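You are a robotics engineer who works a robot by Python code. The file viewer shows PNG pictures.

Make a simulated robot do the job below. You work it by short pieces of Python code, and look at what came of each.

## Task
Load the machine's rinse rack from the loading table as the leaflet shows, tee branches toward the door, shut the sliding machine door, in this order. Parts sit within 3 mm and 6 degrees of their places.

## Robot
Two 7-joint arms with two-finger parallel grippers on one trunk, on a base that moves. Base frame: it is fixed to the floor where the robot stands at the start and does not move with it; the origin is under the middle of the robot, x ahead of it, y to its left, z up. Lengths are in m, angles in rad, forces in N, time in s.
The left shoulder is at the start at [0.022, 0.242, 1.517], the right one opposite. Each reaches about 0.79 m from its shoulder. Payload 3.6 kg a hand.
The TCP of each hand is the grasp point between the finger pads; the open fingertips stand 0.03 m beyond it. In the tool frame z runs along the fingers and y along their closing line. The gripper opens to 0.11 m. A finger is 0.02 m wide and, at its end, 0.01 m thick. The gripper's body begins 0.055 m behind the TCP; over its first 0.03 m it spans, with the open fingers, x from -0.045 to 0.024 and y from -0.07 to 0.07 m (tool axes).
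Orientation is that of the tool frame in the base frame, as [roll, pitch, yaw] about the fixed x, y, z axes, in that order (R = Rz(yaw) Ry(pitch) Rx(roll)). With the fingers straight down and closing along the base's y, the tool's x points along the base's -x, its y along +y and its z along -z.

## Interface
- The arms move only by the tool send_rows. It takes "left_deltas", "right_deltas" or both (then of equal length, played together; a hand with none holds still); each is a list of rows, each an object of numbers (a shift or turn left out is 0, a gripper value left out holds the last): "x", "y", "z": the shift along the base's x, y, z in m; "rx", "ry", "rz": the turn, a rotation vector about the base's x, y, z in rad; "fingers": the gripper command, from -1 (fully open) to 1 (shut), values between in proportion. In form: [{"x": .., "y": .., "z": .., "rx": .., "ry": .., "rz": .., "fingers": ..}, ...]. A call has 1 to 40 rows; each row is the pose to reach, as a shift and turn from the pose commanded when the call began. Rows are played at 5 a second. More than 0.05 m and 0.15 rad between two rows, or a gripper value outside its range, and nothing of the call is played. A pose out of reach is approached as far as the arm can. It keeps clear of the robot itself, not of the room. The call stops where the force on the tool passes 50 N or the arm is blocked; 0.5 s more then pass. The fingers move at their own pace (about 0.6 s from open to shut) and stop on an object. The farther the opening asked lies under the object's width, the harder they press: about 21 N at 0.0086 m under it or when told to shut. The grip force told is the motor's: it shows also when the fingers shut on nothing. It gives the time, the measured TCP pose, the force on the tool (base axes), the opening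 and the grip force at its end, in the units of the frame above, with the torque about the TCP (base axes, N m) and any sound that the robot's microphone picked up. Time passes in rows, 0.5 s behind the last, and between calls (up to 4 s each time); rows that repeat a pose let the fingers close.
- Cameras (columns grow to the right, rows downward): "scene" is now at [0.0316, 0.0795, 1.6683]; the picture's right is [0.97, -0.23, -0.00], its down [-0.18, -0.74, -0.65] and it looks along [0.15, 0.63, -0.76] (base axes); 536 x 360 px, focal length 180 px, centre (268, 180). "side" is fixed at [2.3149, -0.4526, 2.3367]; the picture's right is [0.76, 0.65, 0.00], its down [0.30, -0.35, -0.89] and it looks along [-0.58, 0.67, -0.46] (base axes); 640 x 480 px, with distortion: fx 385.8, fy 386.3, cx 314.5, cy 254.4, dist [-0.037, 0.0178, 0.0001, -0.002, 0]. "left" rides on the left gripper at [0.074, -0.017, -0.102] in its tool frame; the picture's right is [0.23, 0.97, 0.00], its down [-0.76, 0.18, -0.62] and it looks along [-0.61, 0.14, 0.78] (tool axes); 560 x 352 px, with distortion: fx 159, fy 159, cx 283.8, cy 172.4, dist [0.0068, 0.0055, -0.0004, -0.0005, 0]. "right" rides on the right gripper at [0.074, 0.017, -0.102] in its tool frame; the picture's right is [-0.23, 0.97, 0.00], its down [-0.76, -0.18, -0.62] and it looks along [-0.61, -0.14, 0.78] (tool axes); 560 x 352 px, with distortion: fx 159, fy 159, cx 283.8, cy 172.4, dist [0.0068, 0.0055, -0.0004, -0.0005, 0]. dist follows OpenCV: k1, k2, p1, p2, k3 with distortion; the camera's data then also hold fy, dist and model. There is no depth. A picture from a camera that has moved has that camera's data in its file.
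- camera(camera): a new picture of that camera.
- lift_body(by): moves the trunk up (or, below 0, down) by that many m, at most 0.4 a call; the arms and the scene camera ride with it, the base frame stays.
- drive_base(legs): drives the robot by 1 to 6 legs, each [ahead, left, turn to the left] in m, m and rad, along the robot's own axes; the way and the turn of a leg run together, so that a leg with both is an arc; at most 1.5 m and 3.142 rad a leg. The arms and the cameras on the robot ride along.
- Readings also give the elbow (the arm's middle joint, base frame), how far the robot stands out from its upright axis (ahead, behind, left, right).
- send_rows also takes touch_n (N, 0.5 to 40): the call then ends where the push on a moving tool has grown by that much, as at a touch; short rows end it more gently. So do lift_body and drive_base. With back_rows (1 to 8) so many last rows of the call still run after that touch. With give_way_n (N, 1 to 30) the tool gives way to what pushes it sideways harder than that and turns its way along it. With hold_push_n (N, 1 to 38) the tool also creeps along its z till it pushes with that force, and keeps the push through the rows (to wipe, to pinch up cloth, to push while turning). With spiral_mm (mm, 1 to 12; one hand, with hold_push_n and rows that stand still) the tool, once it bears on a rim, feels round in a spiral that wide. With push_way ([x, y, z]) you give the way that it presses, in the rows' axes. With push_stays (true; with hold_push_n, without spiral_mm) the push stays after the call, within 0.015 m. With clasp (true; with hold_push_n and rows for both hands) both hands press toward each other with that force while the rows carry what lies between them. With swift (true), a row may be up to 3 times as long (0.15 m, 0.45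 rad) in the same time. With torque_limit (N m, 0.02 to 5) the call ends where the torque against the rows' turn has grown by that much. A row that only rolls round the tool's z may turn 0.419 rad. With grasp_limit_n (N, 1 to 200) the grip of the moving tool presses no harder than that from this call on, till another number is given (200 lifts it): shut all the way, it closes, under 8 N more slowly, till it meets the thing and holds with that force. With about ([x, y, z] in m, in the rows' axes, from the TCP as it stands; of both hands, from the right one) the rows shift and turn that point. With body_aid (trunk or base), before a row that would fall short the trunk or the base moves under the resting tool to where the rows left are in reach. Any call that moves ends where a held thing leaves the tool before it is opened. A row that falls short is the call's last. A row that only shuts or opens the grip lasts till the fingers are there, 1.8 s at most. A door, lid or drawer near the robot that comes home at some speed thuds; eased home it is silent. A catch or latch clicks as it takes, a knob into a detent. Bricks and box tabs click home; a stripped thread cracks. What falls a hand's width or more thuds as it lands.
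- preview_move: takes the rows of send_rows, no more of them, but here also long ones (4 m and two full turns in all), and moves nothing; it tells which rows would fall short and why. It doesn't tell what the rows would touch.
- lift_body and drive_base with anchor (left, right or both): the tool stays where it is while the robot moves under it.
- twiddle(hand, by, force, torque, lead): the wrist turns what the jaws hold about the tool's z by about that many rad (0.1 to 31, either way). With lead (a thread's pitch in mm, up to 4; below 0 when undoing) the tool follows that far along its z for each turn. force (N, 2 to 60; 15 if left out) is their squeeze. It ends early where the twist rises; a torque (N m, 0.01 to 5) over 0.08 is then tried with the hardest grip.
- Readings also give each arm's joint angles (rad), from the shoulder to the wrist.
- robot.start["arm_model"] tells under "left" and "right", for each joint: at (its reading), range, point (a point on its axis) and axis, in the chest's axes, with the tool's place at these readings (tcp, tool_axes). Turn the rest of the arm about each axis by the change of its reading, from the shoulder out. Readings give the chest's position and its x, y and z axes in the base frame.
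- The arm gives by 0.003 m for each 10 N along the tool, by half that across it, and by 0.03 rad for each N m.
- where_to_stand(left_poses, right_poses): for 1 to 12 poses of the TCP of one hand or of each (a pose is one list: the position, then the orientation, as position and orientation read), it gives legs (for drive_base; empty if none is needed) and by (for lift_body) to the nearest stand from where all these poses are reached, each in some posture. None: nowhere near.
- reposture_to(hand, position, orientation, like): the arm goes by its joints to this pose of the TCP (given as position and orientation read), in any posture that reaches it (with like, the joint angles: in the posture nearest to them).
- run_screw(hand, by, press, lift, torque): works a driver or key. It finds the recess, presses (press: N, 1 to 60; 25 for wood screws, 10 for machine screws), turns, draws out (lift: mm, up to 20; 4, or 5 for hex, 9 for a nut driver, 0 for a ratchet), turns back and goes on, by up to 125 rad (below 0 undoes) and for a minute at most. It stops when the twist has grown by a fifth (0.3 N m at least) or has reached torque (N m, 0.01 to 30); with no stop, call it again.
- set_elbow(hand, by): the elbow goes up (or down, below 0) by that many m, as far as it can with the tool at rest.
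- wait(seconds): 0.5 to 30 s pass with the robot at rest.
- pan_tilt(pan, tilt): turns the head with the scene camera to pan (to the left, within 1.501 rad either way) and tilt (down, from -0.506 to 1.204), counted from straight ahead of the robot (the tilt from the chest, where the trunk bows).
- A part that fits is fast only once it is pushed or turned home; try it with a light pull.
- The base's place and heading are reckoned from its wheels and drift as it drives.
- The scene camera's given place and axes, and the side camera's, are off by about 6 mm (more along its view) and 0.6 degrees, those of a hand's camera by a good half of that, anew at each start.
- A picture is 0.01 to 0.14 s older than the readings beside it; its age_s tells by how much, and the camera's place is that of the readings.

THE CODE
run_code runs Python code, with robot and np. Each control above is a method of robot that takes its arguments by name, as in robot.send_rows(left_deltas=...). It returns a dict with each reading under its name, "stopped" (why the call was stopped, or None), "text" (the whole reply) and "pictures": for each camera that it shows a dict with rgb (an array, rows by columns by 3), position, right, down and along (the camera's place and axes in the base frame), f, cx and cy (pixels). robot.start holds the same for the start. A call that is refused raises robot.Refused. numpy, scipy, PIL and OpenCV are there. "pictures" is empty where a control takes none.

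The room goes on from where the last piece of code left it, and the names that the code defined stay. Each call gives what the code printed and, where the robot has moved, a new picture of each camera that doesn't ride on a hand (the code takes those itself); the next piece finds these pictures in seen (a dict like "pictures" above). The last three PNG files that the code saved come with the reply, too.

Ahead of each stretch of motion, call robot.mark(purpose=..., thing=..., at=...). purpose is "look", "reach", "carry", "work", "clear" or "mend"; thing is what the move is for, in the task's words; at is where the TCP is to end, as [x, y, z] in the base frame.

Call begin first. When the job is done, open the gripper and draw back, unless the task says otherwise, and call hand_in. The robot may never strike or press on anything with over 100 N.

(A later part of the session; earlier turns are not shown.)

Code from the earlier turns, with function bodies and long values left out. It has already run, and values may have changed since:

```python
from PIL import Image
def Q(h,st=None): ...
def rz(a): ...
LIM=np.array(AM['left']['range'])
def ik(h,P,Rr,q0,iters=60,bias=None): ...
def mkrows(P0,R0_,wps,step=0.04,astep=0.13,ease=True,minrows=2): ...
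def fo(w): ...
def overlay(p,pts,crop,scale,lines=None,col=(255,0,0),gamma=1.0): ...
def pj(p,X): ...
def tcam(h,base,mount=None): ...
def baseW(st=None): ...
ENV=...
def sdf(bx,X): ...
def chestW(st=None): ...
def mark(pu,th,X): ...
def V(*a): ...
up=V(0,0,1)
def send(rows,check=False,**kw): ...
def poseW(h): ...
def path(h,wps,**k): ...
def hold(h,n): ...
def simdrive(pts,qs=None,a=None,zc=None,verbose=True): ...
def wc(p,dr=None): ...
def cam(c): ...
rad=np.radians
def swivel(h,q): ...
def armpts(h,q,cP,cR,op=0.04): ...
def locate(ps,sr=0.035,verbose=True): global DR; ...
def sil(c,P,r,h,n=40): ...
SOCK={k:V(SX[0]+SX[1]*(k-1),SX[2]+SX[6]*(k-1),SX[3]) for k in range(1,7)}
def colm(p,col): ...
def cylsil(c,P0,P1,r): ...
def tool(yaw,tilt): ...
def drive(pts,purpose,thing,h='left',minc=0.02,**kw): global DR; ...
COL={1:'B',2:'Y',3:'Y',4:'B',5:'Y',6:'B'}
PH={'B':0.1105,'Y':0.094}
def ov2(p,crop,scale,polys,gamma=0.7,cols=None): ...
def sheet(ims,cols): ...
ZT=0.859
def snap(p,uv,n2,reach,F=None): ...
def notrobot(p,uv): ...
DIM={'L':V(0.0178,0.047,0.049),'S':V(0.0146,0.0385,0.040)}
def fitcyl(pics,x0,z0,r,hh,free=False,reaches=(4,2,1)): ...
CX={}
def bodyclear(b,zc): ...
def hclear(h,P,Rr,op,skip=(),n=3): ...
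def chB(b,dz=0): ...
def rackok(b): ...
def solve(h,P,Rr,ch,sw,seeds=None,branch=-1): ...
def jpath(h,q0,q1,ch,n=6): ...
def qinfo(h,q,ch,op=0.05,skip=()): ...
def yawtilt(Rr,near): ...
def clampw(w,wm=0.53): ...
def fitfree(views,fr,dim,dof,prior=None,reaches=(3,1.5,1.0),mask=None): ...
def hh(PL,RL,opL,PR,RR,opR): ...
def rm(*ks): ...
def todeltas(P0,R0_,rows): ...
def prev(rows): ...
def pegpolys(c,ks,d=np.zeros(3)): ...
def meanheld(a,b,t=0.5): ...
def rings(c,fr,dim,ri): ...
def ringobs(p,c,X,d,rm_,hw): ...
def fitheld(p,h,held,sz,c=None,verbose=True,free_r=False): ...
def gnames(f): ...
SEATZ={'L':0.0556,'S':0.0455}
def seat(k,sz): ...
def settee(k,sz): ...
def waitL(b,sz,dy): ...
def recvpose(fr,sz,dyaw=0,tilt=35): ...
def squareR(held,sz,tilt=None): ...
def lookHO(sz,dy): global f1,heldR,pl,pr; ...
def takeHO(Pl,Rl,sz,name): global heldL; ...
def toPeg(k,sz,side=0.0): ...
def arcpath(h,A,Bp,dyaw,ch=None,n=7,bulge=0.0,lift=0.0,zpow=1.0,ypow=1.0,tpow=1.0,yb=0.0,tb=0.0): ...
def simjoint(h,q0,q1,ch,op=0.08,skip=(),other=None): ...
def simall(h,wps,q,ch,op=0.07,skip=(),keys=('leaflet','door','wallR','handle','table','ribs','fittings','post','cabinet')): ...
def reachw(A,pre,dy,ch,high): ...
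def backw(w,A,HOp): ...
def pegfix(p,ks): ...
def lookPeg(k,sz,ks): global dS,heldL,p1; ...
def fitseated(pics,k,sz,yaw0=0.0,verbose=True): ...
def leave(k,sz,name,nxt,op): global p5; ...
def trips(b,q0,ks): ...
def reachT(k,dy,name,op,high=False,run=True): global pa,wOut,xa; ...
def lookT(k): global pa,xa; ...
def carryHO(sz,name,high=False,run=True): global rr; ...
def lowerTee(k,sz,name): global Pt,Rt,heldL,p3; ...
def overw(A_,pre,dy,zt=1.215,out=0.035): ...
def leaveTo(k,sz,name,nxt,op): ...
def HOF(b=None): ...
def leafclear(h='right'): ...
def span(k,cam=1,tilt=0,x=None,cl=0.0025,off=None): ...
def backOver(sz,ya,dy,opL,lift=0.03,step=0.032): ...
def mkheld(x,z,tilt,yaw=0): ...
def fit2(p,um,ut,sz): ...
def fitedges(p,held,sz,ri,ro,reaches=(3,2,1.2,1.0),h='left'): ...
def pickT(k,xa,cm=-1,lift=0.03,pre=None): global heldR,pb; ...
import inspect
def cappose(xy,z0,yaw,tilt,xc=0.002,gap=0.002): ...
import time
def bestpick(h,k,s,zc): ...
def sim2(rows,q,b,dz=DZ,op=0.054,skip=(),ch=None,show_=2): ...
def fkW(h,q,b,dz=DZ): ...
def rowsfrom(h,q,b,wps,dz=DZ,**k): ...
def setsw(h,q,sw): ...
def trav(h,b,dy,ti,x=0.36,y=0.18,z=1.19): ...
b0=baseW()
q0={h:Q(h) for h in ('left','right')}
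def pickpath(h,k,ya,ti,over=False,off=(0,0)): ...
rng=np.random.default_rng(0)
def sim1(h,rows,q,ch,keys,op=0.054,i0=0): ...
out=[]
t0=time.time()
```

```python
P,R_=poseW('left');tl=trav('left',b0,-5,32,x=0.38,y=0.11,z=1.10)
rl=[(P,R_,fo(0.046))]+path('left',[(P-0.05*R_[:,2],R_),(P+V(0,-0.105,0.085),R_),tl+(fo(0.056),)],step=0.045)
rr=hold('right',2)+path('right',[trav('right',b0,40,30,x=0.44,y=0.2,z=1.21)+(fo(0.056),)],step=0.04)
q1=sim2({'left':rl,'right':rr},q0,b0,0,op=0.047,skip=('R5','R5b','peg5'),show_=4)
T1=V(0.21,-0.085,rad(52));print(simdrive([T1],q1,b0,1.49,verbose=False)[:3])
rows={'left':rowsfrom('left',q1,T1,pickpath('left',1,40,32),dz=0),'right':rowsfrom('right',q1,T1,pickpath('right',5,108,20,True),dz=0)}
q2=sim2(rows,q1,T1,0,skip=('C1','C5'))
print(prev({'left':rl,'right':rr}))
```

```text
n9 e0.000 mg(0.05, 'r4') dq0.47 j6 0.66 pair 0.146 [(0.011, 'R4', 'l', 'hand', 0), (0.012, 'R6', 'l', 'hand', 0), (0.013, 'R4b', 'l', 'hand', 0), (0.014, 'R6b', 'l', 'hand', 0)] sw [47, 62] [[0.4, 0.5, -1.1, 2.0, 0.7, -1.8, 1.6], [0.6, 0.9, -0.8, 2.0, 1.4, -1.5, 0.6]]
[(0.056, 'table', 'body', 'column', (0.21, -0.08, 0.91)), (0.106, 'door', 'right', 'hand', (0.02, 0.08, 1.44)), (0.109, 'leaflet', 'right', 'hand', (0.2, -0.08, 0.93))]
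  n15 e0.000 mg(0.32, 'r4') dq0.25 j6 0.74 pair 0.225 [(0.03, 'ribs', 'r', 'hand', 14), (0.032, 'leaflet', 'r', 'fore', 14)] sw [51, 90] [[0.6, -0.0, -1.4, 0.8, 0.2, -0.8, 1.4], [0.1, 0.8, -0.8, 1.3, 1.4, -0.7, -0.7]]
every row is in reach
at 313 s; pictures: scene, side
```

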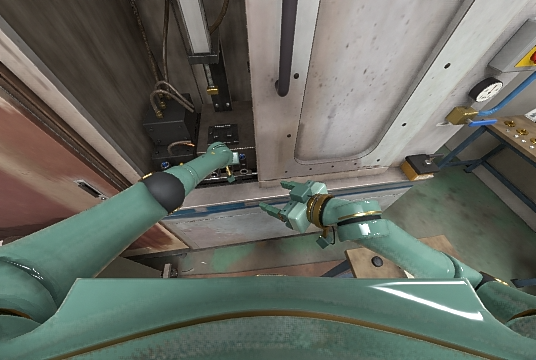

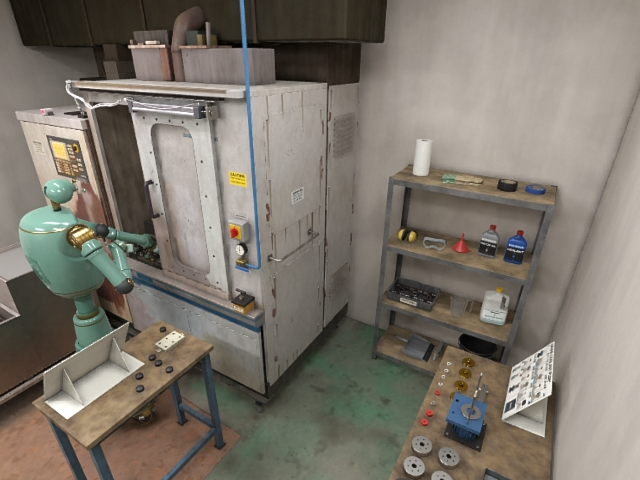

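```python
mark('clear','small tee',tl[0]);send({'left':rl,'right':rr})
pl=cam('left');pr=cam('right');ps=cam('scene')
for k,sz in zip(range(1,7),'LSSLSL'): fitseated([pl,pr],k,sz)
c=wc(pl);uv=pj(c,np.array([seat(1,'L'),seat(6,'L')]))[0];print(uv)
x0,x1=sorted(uv[:,0]);y0,y1=sorted(uv[:,1])
Image.fromarray(overlay(c,None,(int(x0-45),max(0,int(y0-50)),int(x1+55),int(y1+50)),5,gamma=0.7)).save('a.png')
```

```text
left [-0.0343  0.4702  1.0967] F [-0.7 -0.5  0.1] T [ 0.05 -0.01  0.  ] open 0.0562 0.0 q [ 0.36  0.5  -1.01  2.03  0.63 -1.75  1.54] elb [-0.327  0.263  1.226]
right [0.2795 0.4851 1.2095] F [-0.4  0.1  0.8] T [-0.01 -0.04  0.03] open 0.0555 0.1 q [ 0.64  0.87 -0.79  2.05  1.41 -1.51  0.63] elb [0.506 0.179 1.322]
base [0.0231 0.0779 1.4355] chest z 1.49 t 316.3
tee 1 shift [-0.0019  0.001  -0.0035] yaw -0.6 lean [0.6 0.1] res 0.42 212
tee 2 shift [-0.0021  0.0049 -0.003 ] yaw -1.8 lean [ 1.2 -1.4] res 0.35 221
tee 3 shift [-0.0022 -0.0015 -0.0011] yaw 1.5 lean [0.3 0.4] res 0.32 214
tee 4 shift [-0.0009 -0.0035 -0.0023] yaw 0.8 lean [-0.   0.1] res 0.22 186
tee 5 shift [-0.0065  0.0006 -0.0021] yaw 3.7 lean [0.1 4.2] res 0.34 169
tee 6 shift [ 0.0009  0.0008 -0.0027] yaw -0.6 lean [ 1.1 -1.3] res 0.32 154
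[[415.4589 179.614 ]
 [280.88   165.5188]]
at 316 s; pictures: scene, side, a.png
```

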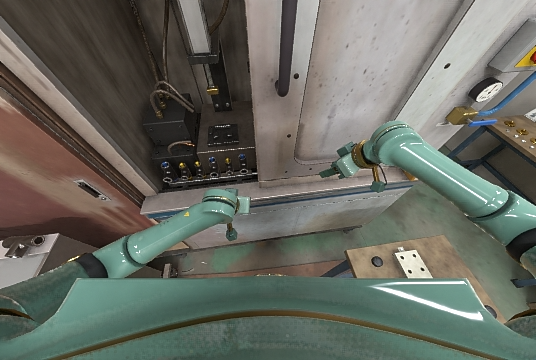

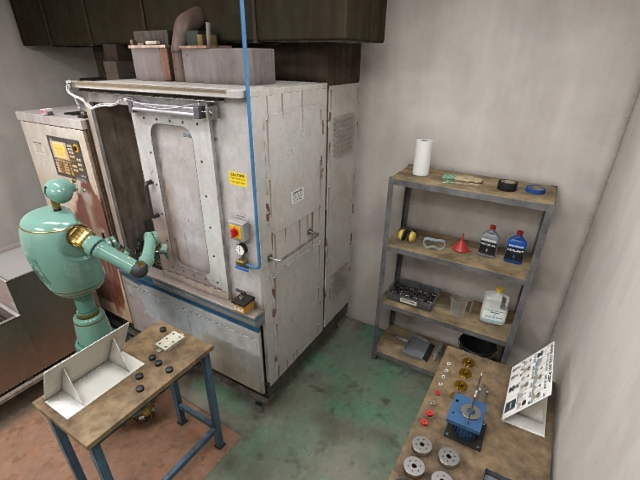

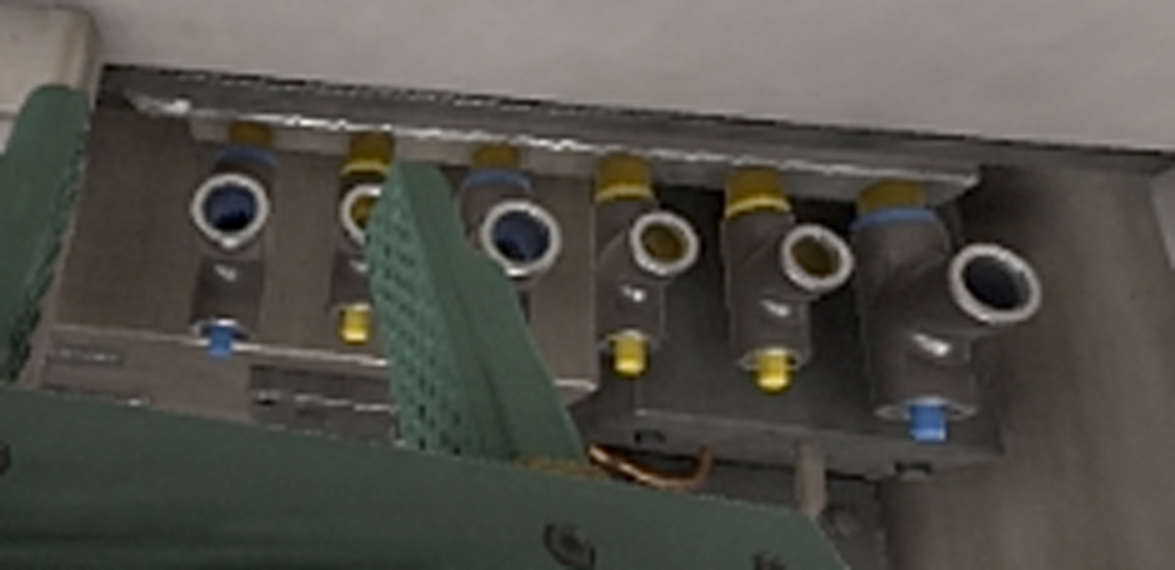

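```python
ims=[]
for p in (pr,ps):
    c=wc(p);uv=pj(c,np.array([seat(1,'L'),seat(6,'L')]))[0];x0,x1=sorted(uv[:,0]);y0,y1=sorted(uv[:,1]);m=((x0+x1)/2,(y0+y1)/2)
    ims.append(overlay(c,None,(int(m[0]-60),int(m[1]-40),int(m[0]+60),int(m[1]+40)),7,gamma=0.7))
Image.fromarray(sheet(ims,2)).save('a.png')
for k,sz in zip(range(1,7),'LSSLSL'): fitseated([pr,ps],k,sz)
```

```text
tee 1 shift [-0.003   0.0053 -0.003 ] yaw -1.0 lean [-0.3  0. ] res 0.23 165
tee 2 shift [-0.0017  0.0045  0.0002] yaw -0.6 lean [-0.1 -0.1] res 0.26 185
tee 3 shift [-0.0063  0.0006  0.0004] yaw 6.1 lean [-0.1  1.8] res 0.19 159
tee 4 shift [-0.0025 -0.0025 -0.0025] yaw 2.0 lean [-0.3 -0. ] res 0.18 225
tee 5 shift [-0.0024  0.0013 -0.0021] yaw 0.8 lean [-0.4  0.6] res 0.26 167
tee 6 shift [-0.0007 -0.0001 -0.0027] yaw 0.3 lean [ 0.1 -0. ] res 0.24 125
at 316 s; pictures: a.png
```

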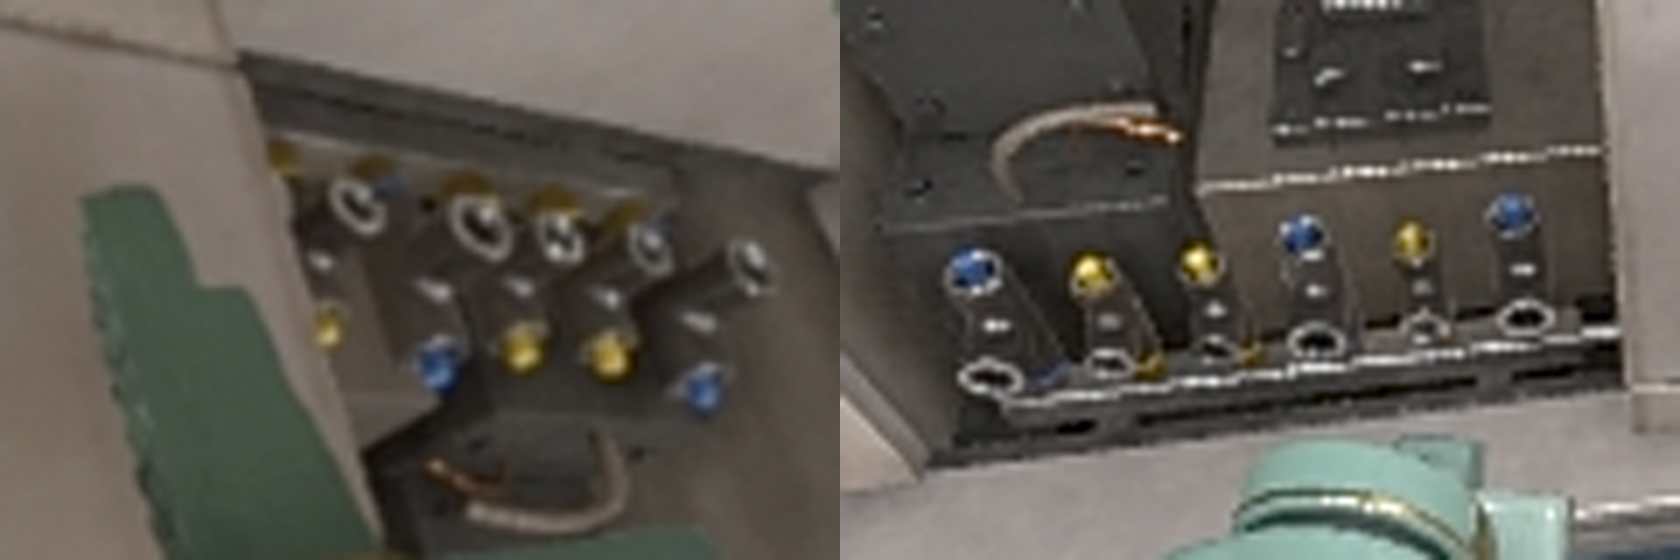

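```python
drive([T1],'reach','cap')
pl=cam('left');pr=cam('right');ps=cam('scene');locate([pl,pr,ps]);print(leafclear())
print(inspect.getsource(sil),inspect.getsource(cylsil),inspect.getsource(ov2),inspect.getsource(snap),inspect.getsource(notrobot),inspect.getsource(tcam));print(CX)
Image.fromarray(sheet([pl['rgb'],pr['rgb']],2)).save('a.png')
```

```text
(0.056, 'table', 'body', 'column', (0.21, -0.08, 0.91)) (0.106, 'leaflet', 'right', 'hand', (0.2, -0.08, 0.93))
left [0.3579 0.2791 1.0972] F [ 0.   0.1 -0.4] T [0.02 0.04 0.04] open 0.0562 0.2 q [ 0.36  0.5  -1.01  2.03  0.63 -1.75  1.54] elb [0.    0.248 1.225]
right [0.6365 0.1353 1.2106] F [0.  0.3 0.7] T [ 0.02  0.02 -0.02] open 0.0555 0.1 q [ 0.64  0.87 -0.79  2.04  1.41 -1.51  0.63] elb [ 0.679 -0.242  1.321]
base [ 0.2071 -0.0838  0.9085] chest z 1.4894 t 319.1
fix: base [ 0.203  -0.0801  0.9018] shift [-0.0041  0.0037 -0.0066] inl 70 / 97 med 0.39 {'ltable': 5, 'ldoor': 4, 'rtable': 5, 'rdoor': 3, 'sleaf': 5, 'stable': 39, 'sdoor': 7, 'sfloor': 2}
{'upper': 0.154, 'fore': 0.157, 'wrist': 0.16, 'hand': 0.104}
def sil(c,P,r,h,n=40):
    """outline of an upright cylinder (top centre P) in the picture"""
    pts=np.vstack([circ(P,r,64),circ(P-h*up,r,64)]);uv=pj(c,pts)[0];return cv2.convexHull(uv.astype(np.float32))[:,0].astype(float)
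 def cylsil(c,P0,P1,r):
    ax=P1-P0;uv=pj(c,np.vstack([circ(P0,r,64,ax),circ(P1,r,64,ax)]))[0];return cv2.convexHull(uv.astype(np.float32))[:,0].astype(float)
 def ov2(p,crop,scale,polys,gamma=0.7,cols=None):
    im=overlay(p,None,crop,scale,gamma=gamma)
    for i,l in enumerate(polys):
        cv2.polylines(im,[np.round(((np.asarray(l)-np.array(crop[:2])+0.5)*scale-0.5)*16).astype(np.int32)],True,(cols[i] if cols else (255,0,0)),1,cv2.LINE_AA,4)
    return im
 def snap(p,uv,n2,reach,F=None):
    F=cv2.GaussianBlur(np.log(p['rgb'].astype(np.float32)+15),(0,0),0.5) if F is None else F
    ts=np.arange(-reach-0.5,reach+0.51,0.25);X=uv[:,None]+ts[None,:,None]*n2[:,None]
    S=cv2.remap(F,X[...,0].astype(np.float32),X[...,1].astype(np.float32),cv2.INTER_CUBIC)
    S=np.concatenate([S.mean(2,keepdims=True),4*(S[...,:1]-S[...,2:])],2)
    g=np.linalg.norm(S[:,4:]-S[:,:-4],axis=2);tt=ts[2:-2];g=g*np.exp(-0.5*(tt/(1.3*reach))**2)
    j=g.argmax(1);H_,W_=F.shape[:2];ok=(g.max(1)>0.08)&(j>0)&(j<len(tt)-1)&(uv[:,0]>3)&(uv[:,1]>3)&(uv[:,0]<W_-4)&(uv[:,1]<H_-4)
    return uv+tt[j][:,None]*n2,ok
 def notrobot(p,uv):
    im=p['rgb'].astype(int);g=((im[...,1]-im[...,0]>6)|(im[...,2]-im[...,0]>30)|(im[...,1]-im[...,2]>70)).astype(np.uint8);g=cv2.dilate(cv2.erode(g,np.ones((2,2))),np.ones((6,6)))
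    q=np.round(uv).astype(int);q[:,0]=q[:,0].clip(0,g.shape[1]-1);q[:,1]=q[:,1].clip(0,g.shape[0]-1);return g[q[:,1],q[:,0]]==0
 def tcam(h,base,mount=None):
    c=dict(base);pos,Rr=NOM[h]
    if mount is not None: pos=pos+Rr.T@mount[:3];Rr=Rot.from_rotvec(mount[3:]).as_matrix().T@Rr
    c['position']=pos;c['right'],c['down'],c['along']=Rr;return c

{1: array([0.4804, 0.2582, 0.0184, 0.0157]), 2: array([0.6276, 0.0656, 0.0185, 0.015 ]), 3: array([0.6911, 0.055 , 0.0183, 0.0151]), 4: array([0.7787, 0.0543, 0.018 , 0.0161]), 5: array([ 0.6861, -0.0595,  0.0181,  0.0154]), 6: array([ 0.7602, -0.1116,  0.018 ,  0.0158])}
at 319 s; pictures: scene, side, a.png
```

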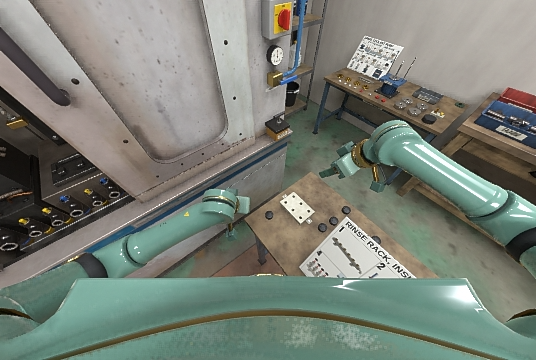

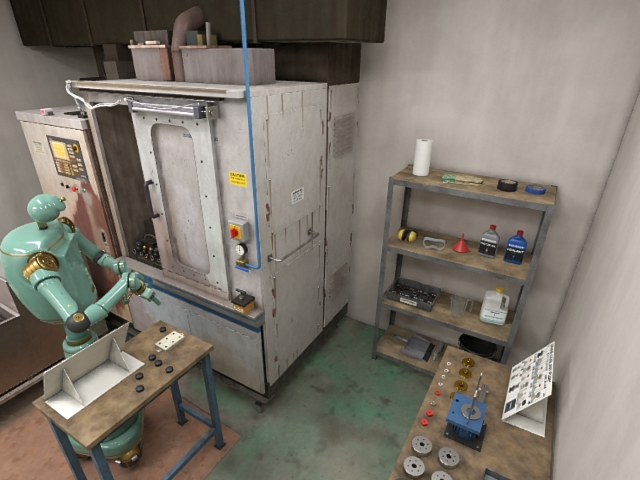

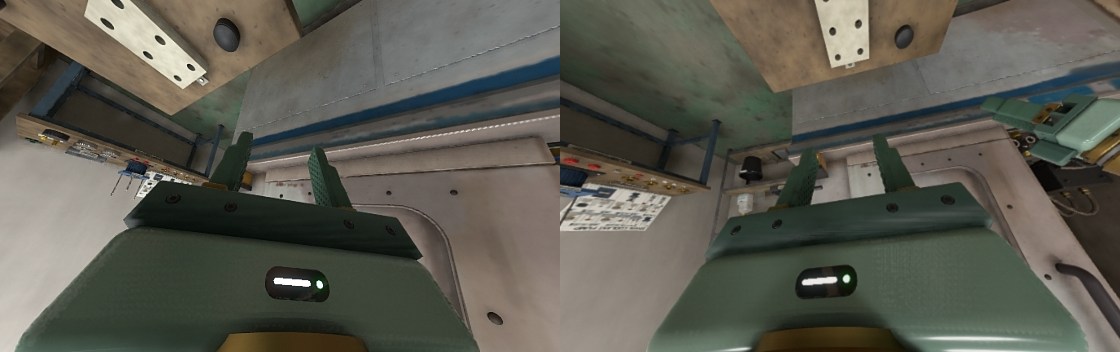

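```python
PK={'left':(1,40,32),'right':(5,108,20)}
wl=pickpath('left',*PK['left']);wr=pickpath('right',*PK['right'],True)
rl=path('left',wl[:-1],step=0.04);rr=path('right',wr[:-1],step=0.042)
q={h:Q(h) for h in ('left','right')}
q=sim2({'left':rl,'right':rr},q,None,ch=chestW(),op=0.056,show_=4)
q=sim2({'left':mkrows(*wl[-2],wl[-1:]),'right':mkrows(*wr[-2],wr[-1:])},q,None,ch=chestW(),op=0.056,show_=4,skip=('C1','C5'))
print(prev({'left':rl,'right':rr}))
```

```text
n14 e0.000 mg(0.33, 'r4') dq0.17 j6 0.79 pair 0.227 [(0.035, 'leaflet', 'r', 'hand', 10), (0.037, 'C5', 'r', 'hand', 13), (0.045, 'ribs', 'r', 'hand', 13), (0.05, 'C1', 'l', 'hand', 5)] sw [41, 94] [[0.5, 0.1, -1.3, 1.3, 0.3, -1.2, 1.4], [0.1, 1.0, -0.8, 1.5, 1.4, -0.8, -0.6]]
  n3 e0.000 mg(0.37, 'l2') dq0.23 j6 0.73 pair 0.286 [(0.03, 'ribs', 'r', 'hand', 2), (0.031, 'leaflet', 'r', 'fore', 2), (0.037, 'C6', 'r', 'hand', 2), (0.041, 'leg0', 'l', 'hand', 2)] sw [46, 91] [[0.5, -0.0, -1.3, 0.8, 0.2, -0.8, 1.4], [0.1, 0.9, -0.8, 1.3, 1.5, -0.7, -0.8]]
every row is in reach
at 319 s; pictures: scene, side
```

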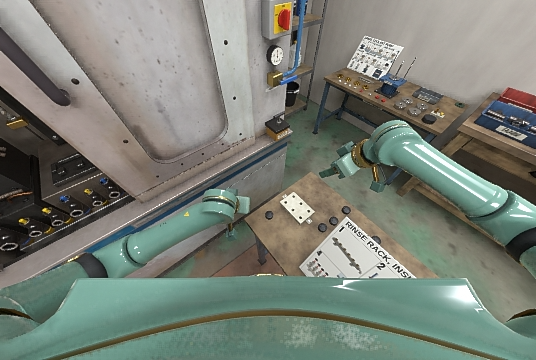

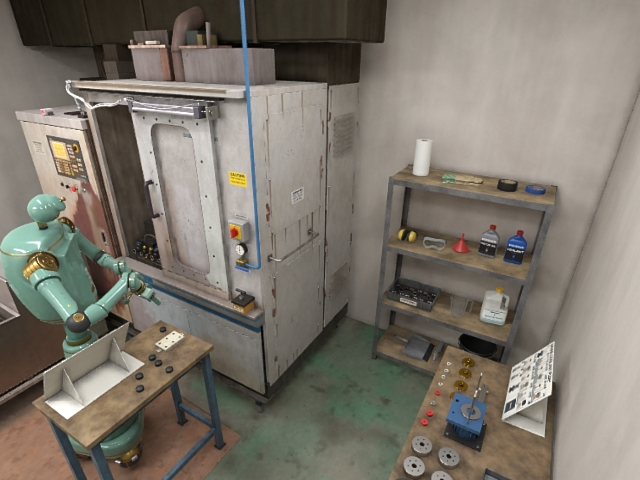

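```python
def stretch(h,wps,n):
    for st in np.arange(0.045,0.005,-0.001):
        r_=path(h,wps,step=st,astep=st*3)
        if len(r_)>=n: return r_[:] if len(r_)==n else pr_
        pr_=r_
    return r_
def lookCaps(hs):
    out={};ims=[]
    for h in hs:
        k=PK[h][0];p=cam(h);x,res,n=fitcyl([p],CX[k][:2],ZT,0.0182,0.0152);xf=fitcyl([p],x[:2],ZT,0.0182,0.0152,free=True,reaches=(1.5,1))
        print(h,k,x[:2]-CX[k][:2],res,n,'free',xf);c=wc(p);S=sil(c,V(x[0],x[1],ZT+0.0152),0.0182,0.0152);m=S.mean(0).astype(int)
        ims.append(ov2(c,(m[0]-60,max(0,m[1]-45),m[0]+60,max(0,m[1]-45)+100),6,[S]));out[h]=x[:2]
    Image.fromarray(sheet(ims,2)).save('a.png');return out
rl=stretch('left',wl[:-1],11)
mark('reach','cap',wr[-1][0]);send({'left':rl,'right':rr},check=True);print(leafclear())
XY=lookCaps(('left','right'))
```

```text
left [0.4495 0.2324 0.9503] F [-0.1  0.4 -0.1] T [-0.02  0.01  0.  ] open 0.0562 0.1 q [ 0.44  0.14 -1.25  1.27  0.28 -1.17  1.41] elb [0.102 0.205 1.206]
right [ 0.6866 -0.0649  0.9447] F [-0.1 -0.3 -0.3] T [-0.   -0.02  0.03] open 0.0555 0.0 q [ 0.13  1.   -0.85  1.49  1.42 -0.77 -0.56] elb [ 0.633 -0.339  1.303]
base [ 0.2028 -0.08    0.9018] chest z 1.4899 t 322.3
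{'upper': 0.124, 'fore': 0.059, 'wrist': 0.053, 'hand': 0.071}
left 1 [-0.0001 -0.0003] 0.23 66 free (array([0.4806, 0.2585, 0.0187, 0.0144]), 0.06, 66)
right 5 [-0.0002 -0.0011] 0.05 66 free (array([ 0.686 , -0.0607,  0.0182,  0.0155]), 0.03, 66)
at 322 s; pictures: scene, side, a.png
```

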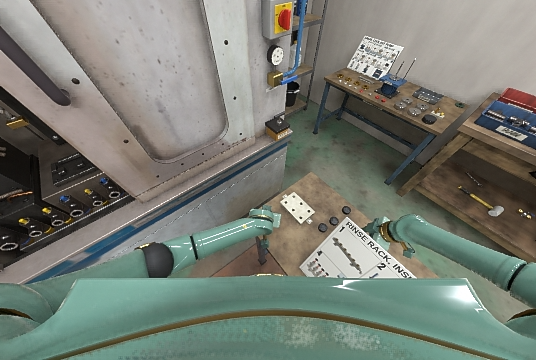

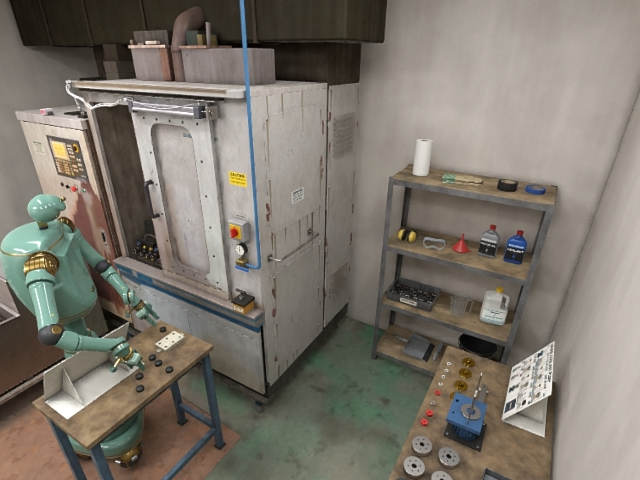

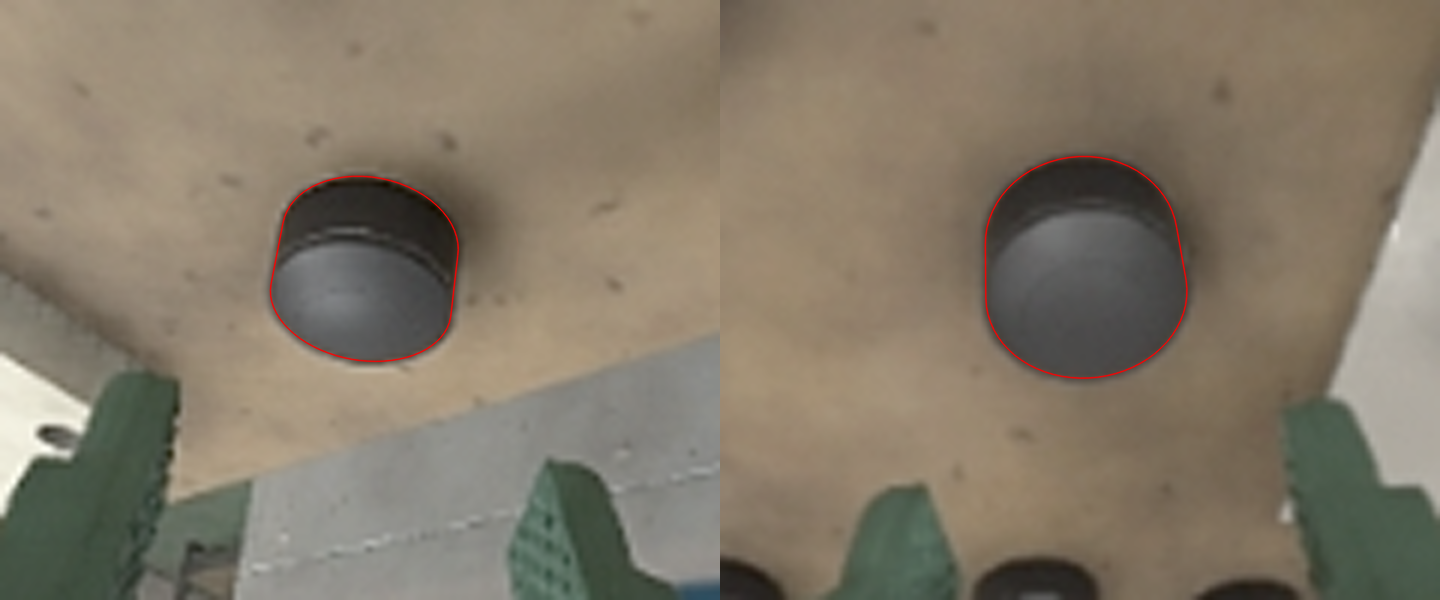

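```python
def gp(h): 
    k,ya,ti=PK[h];return cappose(XY[h],ZT,rad(ya),rad(ti),xc=0.002+0.002*(ti>25))
G={h:gp(h) for h in ('left','right')}
rows={h:path(h,[G[h]],step=0.022) for h in G};mark('reach','cap',G['right'][0]);send(rows,check=True);print(leafclear())
for h in G: print(poseW(h)[0]-G[h][0])
XY2=lookCaps(('left','right'))
```

```text
left [0.4717 0.2494 0.8939] F [-0.1 -0.7  0.9] T [ 0.    0.02 -0.04] open 0.0562 0.1 q [ 0.52 -0.05 -1.3   0.77  0.17 -0.82  1.36] elb [0.158 0.183 1.218]
right [ 0.6888 -0.0671  0.8931] F [ 0.2  0.7 -0.6] T [ 0.01 -0.   -0.01] open 0.0555 0.0 q [ 0.16  0.86 -0.86  1.24  1.48 -0.71 -0.78] elb [ 0.615 -0.312  1.272]
base [ 0.2028 -0.08    0.9018] chest z 1.4899 t 323.6
{'upper': 0.087, 'fore': 0.032, 'wrist': 0.069, 'hand': 0.099}
[-0.0003 -0.0016  0.0022]
[0.0006 0.0002 0.0005]
left 1 [ 0.0001 -0.0002] 0.22 61 free (array([0.4805, 0.258 , 0.0184, 0.0161]), 0.19, 66)
right 5 [-0.0011 -0.0002] 0.22 66 free (array([ 0.6851, -0.0599,  0.0181,  0.0157]), 0.13, 66)
at 324 s; pictures: scene, side, a.png
```

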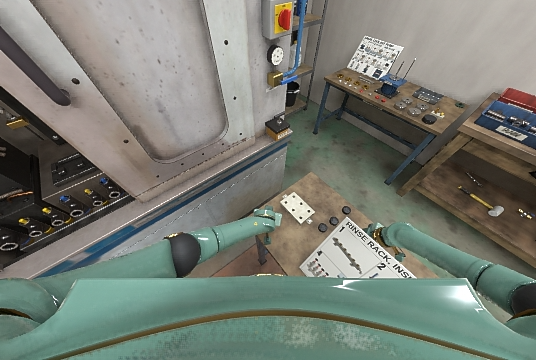

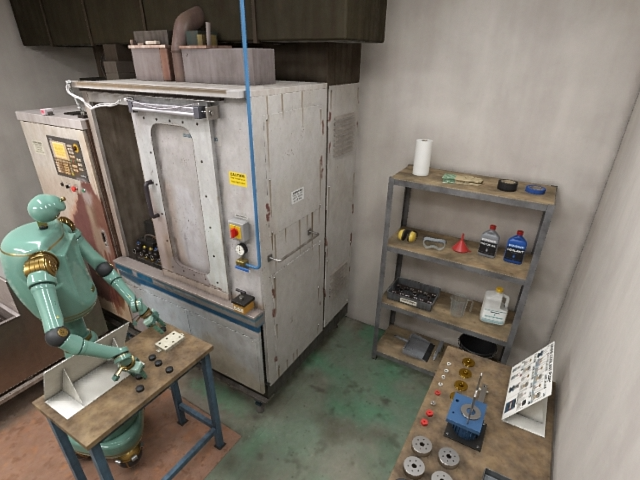

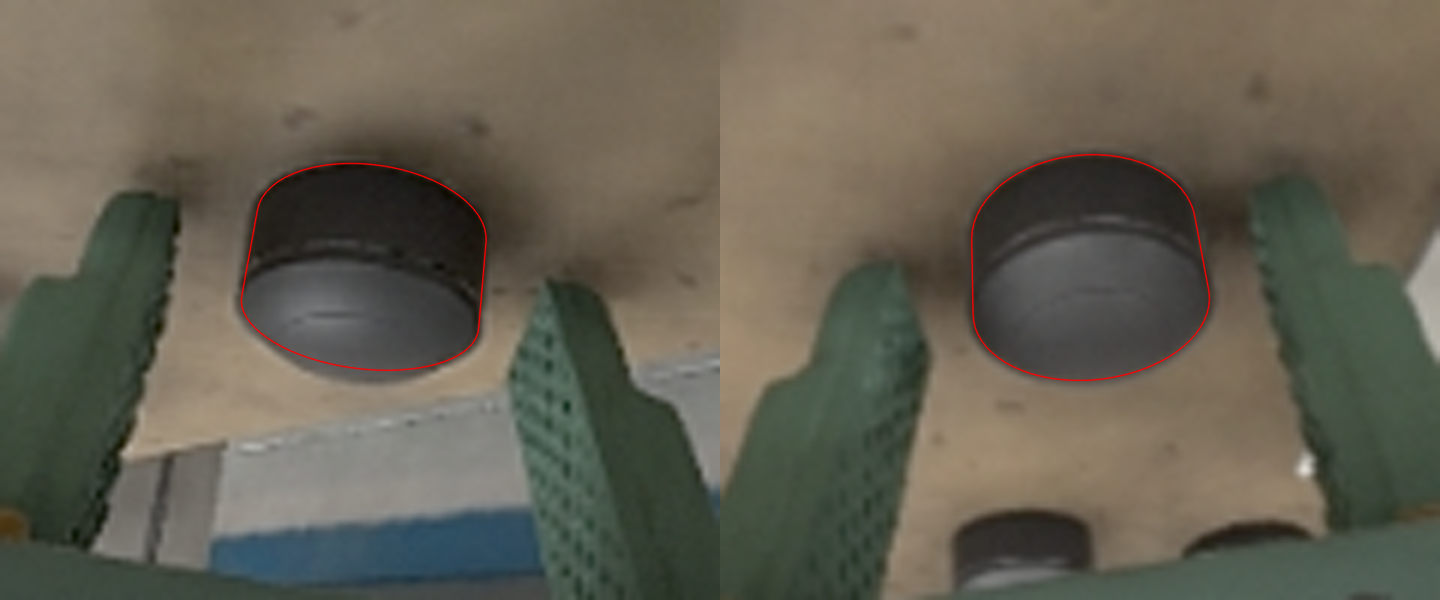

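```python
XY=XY2;G={h:gp(h) for h in ('left','right')}
Pr_,Rr_=poseW('right')
send({'left':[G['left']+(None,),G['left']+(1.0,)],'right':[(Pr_,Rr_,None),(Pr_,Rr_,1.0)]})
for h in G: print(poseW(h)[0]-G[h][0])
XY3=lookCaps(('left','right'))
CAPG={h:(poseW(h)[1].T@(V(*XY3[h],ZT)-poseW(h)[0]),poseW(h)[1].T@up) for h in G};print(CAPG)
```

```text
left [0.4716 0.2513 0.8908] F [ 0.7 -0.3  1.6] T [-0.01 -0.02  0.  ] open 0.0372 21.2 q [ 0.52 -0.05 -1.3   0.76  0.18 -0.8   1.35] elb [0.158 0.183 1.218]
right [ 0.6907 -0.0665  0.8915] F [-0.   0.6  0.2] T [ 0.01 -0.02 -0.06] open 0.0373 20.8 q [ 0.16  0.86 -0.86  1.24  1.48 -0.71 -0.79] elb [ 0.611 -0.309  1.269]
base [ 0.2028 -0.08    0.9018] chest z 1.4899 t 324.8
[-0.0006  0.0002 -0.0009]
[ 0.0035  0.     -0.0011]
left 1 [ 0.0012 -0.0008] 0.26 52 free (array([0.4815, 0.2578, 0.0188, 0.0156]), 0.22, 53)
right 5 [0.0017 0.0012] 0.25 56 free (array([ 0.6879, -0.0588,  0.0181,  0.0159]), 0.08, 56)
{'left': (array([ 0.0069, -0.0008,  0.0332]), array([-0.5264,  0.001 , -0.8502])), 'right': (array([ 0.0031, -0.0001,  0.0341]), array([-0.3413, -0.0002, -0.9399]))}
at 325 s; pictures: scene, side, a.png
```

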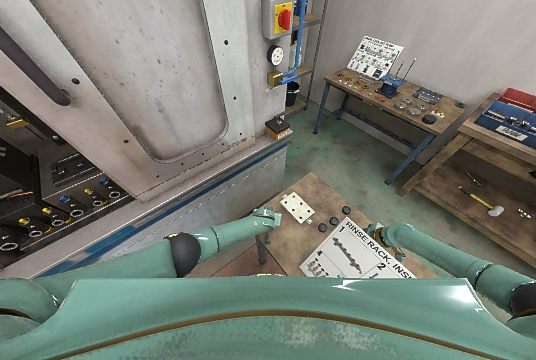

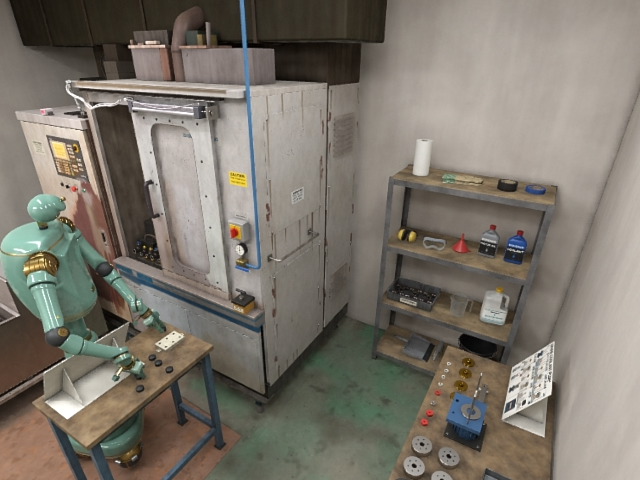

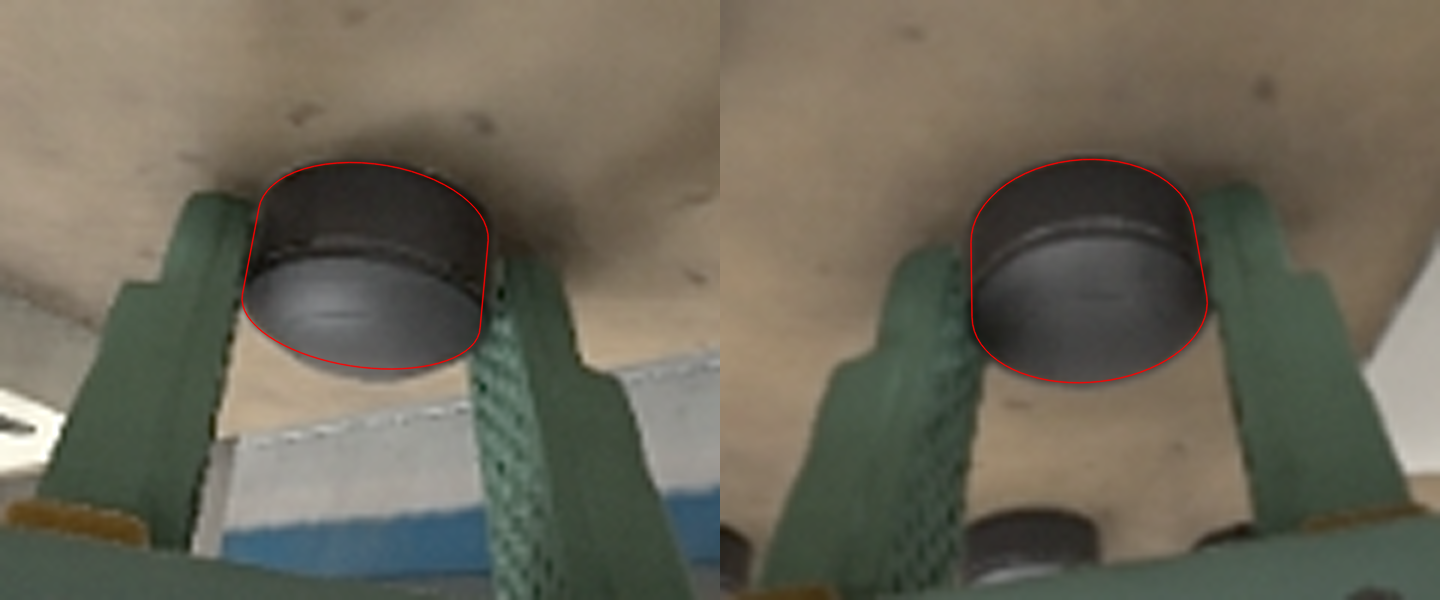

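```python
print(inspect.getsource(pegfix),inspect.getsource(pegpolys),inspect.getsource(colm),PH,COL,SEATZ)
def capat(h,X,yaw):
    """TCP pose that puts the held cap's underside centre at X, upright"""
    c0,a=CAPG[h];ti=np.arctan2(-a[0],-a[2]);Rr=tool(yaw,ti);return X-Rr@c0,Rr
def tipW(k): return V(SOCK[k][0],SOCK[k][1],PH[COL[k]])
def rackpath(h,k,ya,side=0.0):
    P,Rr=capat(h,tipW(k),rad(ya));zt=1.041+0.03-PH[COL[k]]
    return [(P+V(side,-0.085,zt+0.012),Rr),(P+0.032*up,Rr),(P-0.011*up,Rr)]
RKEYS=('door','post','wallR','wallL','cabinet','handle','hose','hose2','block','pedestal','ram','fixture')
b1=baseW();qa={h:Q(h) for h in ('left','right')}
for h in qa: print(h,tipW(1),capat(h,tipW(1),rad(90))[0])
for h,k,ti in (('left',1,32),('left',2,32),('left',3,32),('right',4,20),('right',5,20),('right',6,20)):
    s=''
    for ya in range(55,126,10):
        P,Rr=rackpath(h,k,ya)[-1];wr=P-0.1897*Rr[:,2];c_=hclear(h,P,Rr,0.053,('R%d'%k,'R%db'%k,'peg%d'%k),1)[0]
        s+=' %d:%d%s/%d'%(ya,1000*c_[0],c_[1],1000*(min(sdf(ENV[e],wr[None])[0] for e in RKEYS)-0.056))
    print(h,k,s)
```

```text
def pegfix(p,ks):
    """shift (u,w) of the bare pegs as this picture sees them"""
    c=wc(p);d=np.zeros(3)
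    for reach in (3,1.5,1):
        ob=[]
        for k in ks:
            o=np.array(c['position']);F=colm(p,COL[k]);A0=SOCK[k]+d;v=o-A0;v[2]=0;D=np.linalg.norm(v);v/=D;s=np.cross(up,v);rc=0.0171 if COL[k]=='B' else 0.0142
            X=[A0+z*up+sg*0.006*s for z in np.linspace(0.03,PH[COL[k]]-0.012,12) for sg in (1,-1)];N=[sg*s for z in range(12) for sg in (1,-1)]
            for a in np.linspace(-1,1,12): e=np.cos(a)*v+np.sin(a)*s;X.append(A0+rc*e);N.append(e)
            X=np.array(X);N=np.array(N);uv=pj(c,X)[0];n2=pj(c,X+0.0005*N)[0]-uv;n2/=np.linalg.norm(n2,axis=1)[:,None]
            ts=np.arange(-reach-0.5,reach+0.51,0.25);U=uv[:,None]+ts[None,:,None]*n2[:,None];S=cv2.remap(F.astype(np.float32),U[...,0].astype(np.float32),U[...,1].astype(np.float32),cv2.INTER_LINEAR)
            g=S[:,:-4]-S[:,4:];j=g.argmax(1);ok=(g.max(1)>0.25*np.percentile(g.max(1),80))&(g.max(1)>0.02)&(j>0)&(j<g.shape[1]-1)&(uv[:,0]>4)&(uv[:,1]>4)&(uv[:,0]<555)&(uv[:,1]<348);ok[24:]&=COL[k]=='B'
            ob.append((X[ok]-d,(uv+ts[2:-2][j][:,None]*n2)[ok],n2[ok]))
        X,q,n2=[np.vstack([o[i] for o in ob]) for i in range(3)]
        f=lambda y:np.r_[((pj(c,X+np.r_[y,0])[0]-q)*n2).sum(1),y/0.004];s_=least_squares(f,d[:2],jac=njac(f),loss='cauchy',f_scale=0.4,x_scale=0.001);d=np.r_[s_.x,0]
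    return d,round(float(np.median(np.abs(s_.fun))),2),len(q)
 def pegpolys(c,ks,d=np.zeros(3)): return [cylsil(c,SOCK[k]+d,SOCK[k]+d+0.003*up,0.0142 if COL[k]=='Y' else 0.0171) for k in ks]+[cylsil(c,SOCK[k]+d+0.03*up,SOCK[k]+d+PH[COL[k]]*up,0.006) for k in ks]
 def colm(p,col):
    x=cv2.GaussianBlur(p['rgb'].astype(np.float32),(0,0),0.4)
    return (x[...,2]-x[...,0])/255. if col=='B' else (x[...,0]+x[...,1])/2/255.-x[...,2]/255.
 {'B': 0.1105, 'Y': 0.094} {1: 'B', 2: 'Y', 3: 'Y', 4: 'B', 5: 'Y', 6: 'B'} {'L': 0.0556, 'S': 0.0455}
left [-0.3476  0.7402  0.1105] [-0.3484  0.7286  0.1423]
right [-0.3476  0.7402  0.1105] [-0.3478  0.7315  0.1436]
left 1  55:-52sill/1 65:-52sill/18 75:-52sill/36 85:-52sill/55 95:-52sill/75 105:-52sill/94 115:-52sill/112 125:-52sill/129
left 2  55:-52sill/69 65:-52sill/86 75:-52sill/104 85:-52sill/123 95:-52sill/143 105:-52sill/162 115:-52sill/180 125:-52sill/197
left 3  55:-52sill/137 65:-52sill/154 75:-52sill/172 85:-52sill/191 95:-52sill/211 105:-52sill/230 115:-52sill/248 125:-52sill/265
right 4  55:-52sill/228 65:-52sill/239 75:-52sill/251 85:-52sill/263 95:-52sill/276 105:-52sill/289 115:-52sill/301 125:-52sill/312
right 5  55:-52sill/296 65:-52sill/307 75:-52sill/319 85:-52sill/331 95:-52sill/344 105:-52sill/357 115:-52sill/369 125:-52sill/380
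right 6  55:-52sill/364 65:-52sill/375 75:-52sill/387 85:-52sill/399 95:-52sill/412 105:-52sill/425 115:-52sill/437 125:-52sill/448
at 325 s; pictures: none, as the robot has not moved
```

```python
def tipW(k): return SOCK[k]+PH[COL[k]]*up
def rackpath(h,k,ya,side=0.0):
    P,Rr=capat(h,tipW(k),rad(ya));zt=1.041+0.028-tipW(k)[2]
    return [(P+V(side,-0.085,zt+0.012),Rr),(P+0.032*up,Rr),(P-0.011*up,Rr)]
print([tipW(k) for k in (1,2)],seat(1,'L')+DIM['L'][1]*up,seat(2,'S')+DIM['S'][1]*up)
for h,k,ti in (('left',1,32),('left',2,32),('left',3,32),('right',4,20),('right',5,20),('right',6,20)):
    s=''
    for ya in range(55,126,10):
        P,Rr=rackpath(h,k,ya)[-1];wr=P-0.1897*Rr[:,2];c_=hclear(h,P,Rr,0.053,('R%d'%k,'R%db'%k,'peg%d'%k),1)[0]
        s+=' %d:%d%s/%d'%(ya,1000*c_[0],c_[1],1000*(min(sdf(ENV[e],wr[None])[0] for e in RKEYS)-0.056))
    print(h,k,s)
```

```text
[array([-0.3476,  0.7402,  1.0389]), array([-0.2796,  0.7408,  1.0224])] [-0.3476  0.7402  1.031 ] [-0.2796  0.7408  1.0119]
left 1  55:-20wallL/-53 65:-15post/-39 75:-11post/-21 85:-9post/-2 95:3post/15 105:12post/32 115:8hose/49 125:4hose/65
left 2  55:4block/5 65:8R1/23 75:8R1/42 85:9R1/61 95:12R1/81 105:11R1/99 115:9block/113 125:5block/110
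left 3  55:3block/73 65:8block/91 75:12R4/109 85:13R4/123 95:10R4/128 105:9R4/133 115:8R4/137 125:9R4/140
right 4  55:25R3/123 65:24R3/131 75:23R3/140 85:24R3/147 95:24R3/134 105:24R5/122 115:24R5/110 125:26R5/100
right 5  55:11R4/116 65:11R4/104 75:11R4/92 85:12R4/79 95:12R4/66 105:11R6/54 115:11R6/43 125:12R6/33
right 6  55:25R5/49 65:24R5/37 75:21door/24 85:16door/11 95:11door/0 105:-4door/-12 115:-1door/-21 125:-15door/-25
at 325 s; pictures: none, as the robot has not moved
```

```python
def liftpath(h,b,tv,over):
    P,Rr=poseW(h);T_=trav(h,b,*tv)
    if over: return [(P+0.05*up,Rr),(V(P[0],P[1],1.16),Rr),T_]
    return [(P+0.05*up-0.01*Rr[:,2],Rr),T_]
def searchrack(h,k,stands,yas,tvs,q,over,dz=0,tmax=25):
    b1=baseW();LQ={}
    for tv in tvs:
        rows=path(h,liftpath(h,b1,tv,over),step=0.045);q1,s1,i1=sim1(h,rows,q,chestW(),('leaflet',),0.04,i0=2)
        if s1>0.8: LQ[tv]=(q1,s1,i1,len(rows))
    res={};t0=time.time();print(h,len(LQ))
    while time.time()-t0<tmax:
        T=stands[rng.integers(len(stands))];tv=list(LQ)[rng.integers(len(LQ))];ya=yas[rng.integers(len(yas))];b=V(T[0],T[1],rad(T[2]));q1,s1,i1,n1=LQ[tv]
        wp=rackpath(h,k,ya);sh=np.r_[b[:2],1.49+dz]+rz(b[2])@V(0.034,0.242 if h=='left' else -0.242,0)
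        if np.linalg.norm(wp[-1][0]-0.1897*wp[-1][1][:,2]-sh)>0.575: continue
        rows=mkrows(*fkW(h,q1,b,dz),wp,step=0.045);q2,s2,i2=sim1(h,rows,q1,chB(b,dz),('door','post','wallL','cabinet','handle'),0.04)
        r_=(round(min(s1,s2)-0.004*(n1+len(rows)),3),n1,len(rows),tv,ya,i2)
        if T not in res or r_[0]>res[T][0]: res[T]=r_
    return res
stands=[(x,y,hd) for x in (-0.34,-0.3,-0.26,-0.22,-0.18) for y in (0.2,0.24,0.28) for hd in (70,80,90)]
stands=[T for T in stands if bodyclear(V(T[0],T[1],rad(T[2])),1.49)>0.04];print(len(stands))
RL=searchrack('left',3,stands,(75,85,95),[(dy,32,x,y,1.13) for dy in (0,) for x in (0.36,) for y in (0.08,0.16)],qa['left'],False,tmax=15)
RR=searchrack('right',6,stands,(55,65,72),[(dy,20,x,y,z) for dy in (0,15,30) for x in (0.38,0.42) for y in (0.12,0.2) for z in (1.19,)],qa['right'],True,tmax=35)
o=sorted([(min(RL[T][0],RR[T][0]),T) for T in RL if T in RR],reverse=True)
for s,T in o[:8]: print(s,T,RL[T],'\n      ',RR[T])
```

```text
45
left 2
right 10
0.404 (-0.26, 0.28, 70) (0.461, 9, 9, (0, 32, 0.36, 0.16, 1.13), 95, (0.0, 0.31, 1.82, 0.14, (0.016, 'cabinet', 'fore', 8), 32)) 
       (0.404, 17, 7, (0, 20, 0.38, 0.12, 1.19), 55, (0.0, 0.45, 1.65, 0.21, (0.015, 'door', 'hand', 3), 50))
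0.404 (-0.26, 0.24, 70) (0.911, 7, 7, (0, 32, 0.36, 0.08, 1.13), 85, (0.0, 0.43, 1.61, 0.14, (0.029, 'cabinet', 'fore', 5), 36)) 
       (0.404, 17, 7, (0, 20, 0.42, 0.12, 1.19), 55, (0.0, 0.44, 1.51, 0.25, (0.015, 'door', 'hand', 3), 50))
0.404 (-0.34, 0.28, 70) (0.436, 7, 9, (0, 32, 0.36, 0.08, 1.13), 95, (0.0, 0.29, 1.77, 0.14, (0.015, 'cabinet', 'fore', 8), 26)) 
       (0.404, 17, 7, (0, 20, 0.42, 0.2, 1.19), 55, (0.0, 0.5, 1.57, 0.21, (0.015, 'door', 'hand', 2), 51))
0.396 (-0.18, 0.2, 80) (1.148, 7, 6, (0, 32, 0.36, 0.08, 1.13), 85, (0.0, 0.46, 1.41, 0.2, (0.081, 'cabinet', 'fore', 3), 41)) 
       (0.396, 15, 11, (15, 20, 0.38, 0.2, 1.19), 55, (0.0, 0.31, 1.54, 0.27, (0.015, 'door', 'hand', 7), 50))
0.396 (-0.22, 0.2, 80) (1.148, 7, 6, (0, 32, 0.36, 0.08, 1.13), 75, (0.0, 0.49, 1.31, 0.21, (0.061, 'cabinet', 'fore', 4), 43)) 
       (0.396, 15, 11, (15, 20, 0.38, 0.2, 1.19), 55, (0.0, 0.31, 1.54, 0.26, (0.015, 'door', 'hand', 7), 50))
0.371 (-0.22, 0.24, 70) (1.14, 7, 8, (0, 32, 0.36, 0.08, 1.13), 95, (0.0, 0.39, 1.72, 0.16, (0.049, 'cabinet', 'fore', 6), 34)) 
       (0.371, 15, 9, (15, 20, 0.38, 0.2, 1.19), 55, (0.0, 0.33, 1.54, 0.27, (0.014, 'door', 'hand', 5), 49))
0.371 (-0.3, 0.24, 70) (0.895, 9, 9, (0, 32, 0.36, 0.16, 1.13), 95, (0.0, 0.35, 1.71, 0.17, (0.029, 'cabinet', 'fore', 7), 34)) 
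       (0.371, 15, 9, (15, 20, 0.38, 0.2, 1.19), 55, (0.0, 0.35, 1.49, 0.27, (0.014, 'door', 'hand', 5), 49))
0.367 (-0.26, 0.24, 80) (1.144, 7, 7, (0, 32, 0.36, 0.08, 1.13), 95, (0.0, 0.41, 1.61, 0.17, (0.062, 'cabinet', 'fore', 5), 32)) 
       (0.367, 17, 8, (0, 20, 0.38, 0.2, 1.19), 55, (0.0, 0.34, 1.65, 0.24, (0.014, 'door', 'hand', 4), 51))
at 325 s; pictures: none, as the robot has not moved
```

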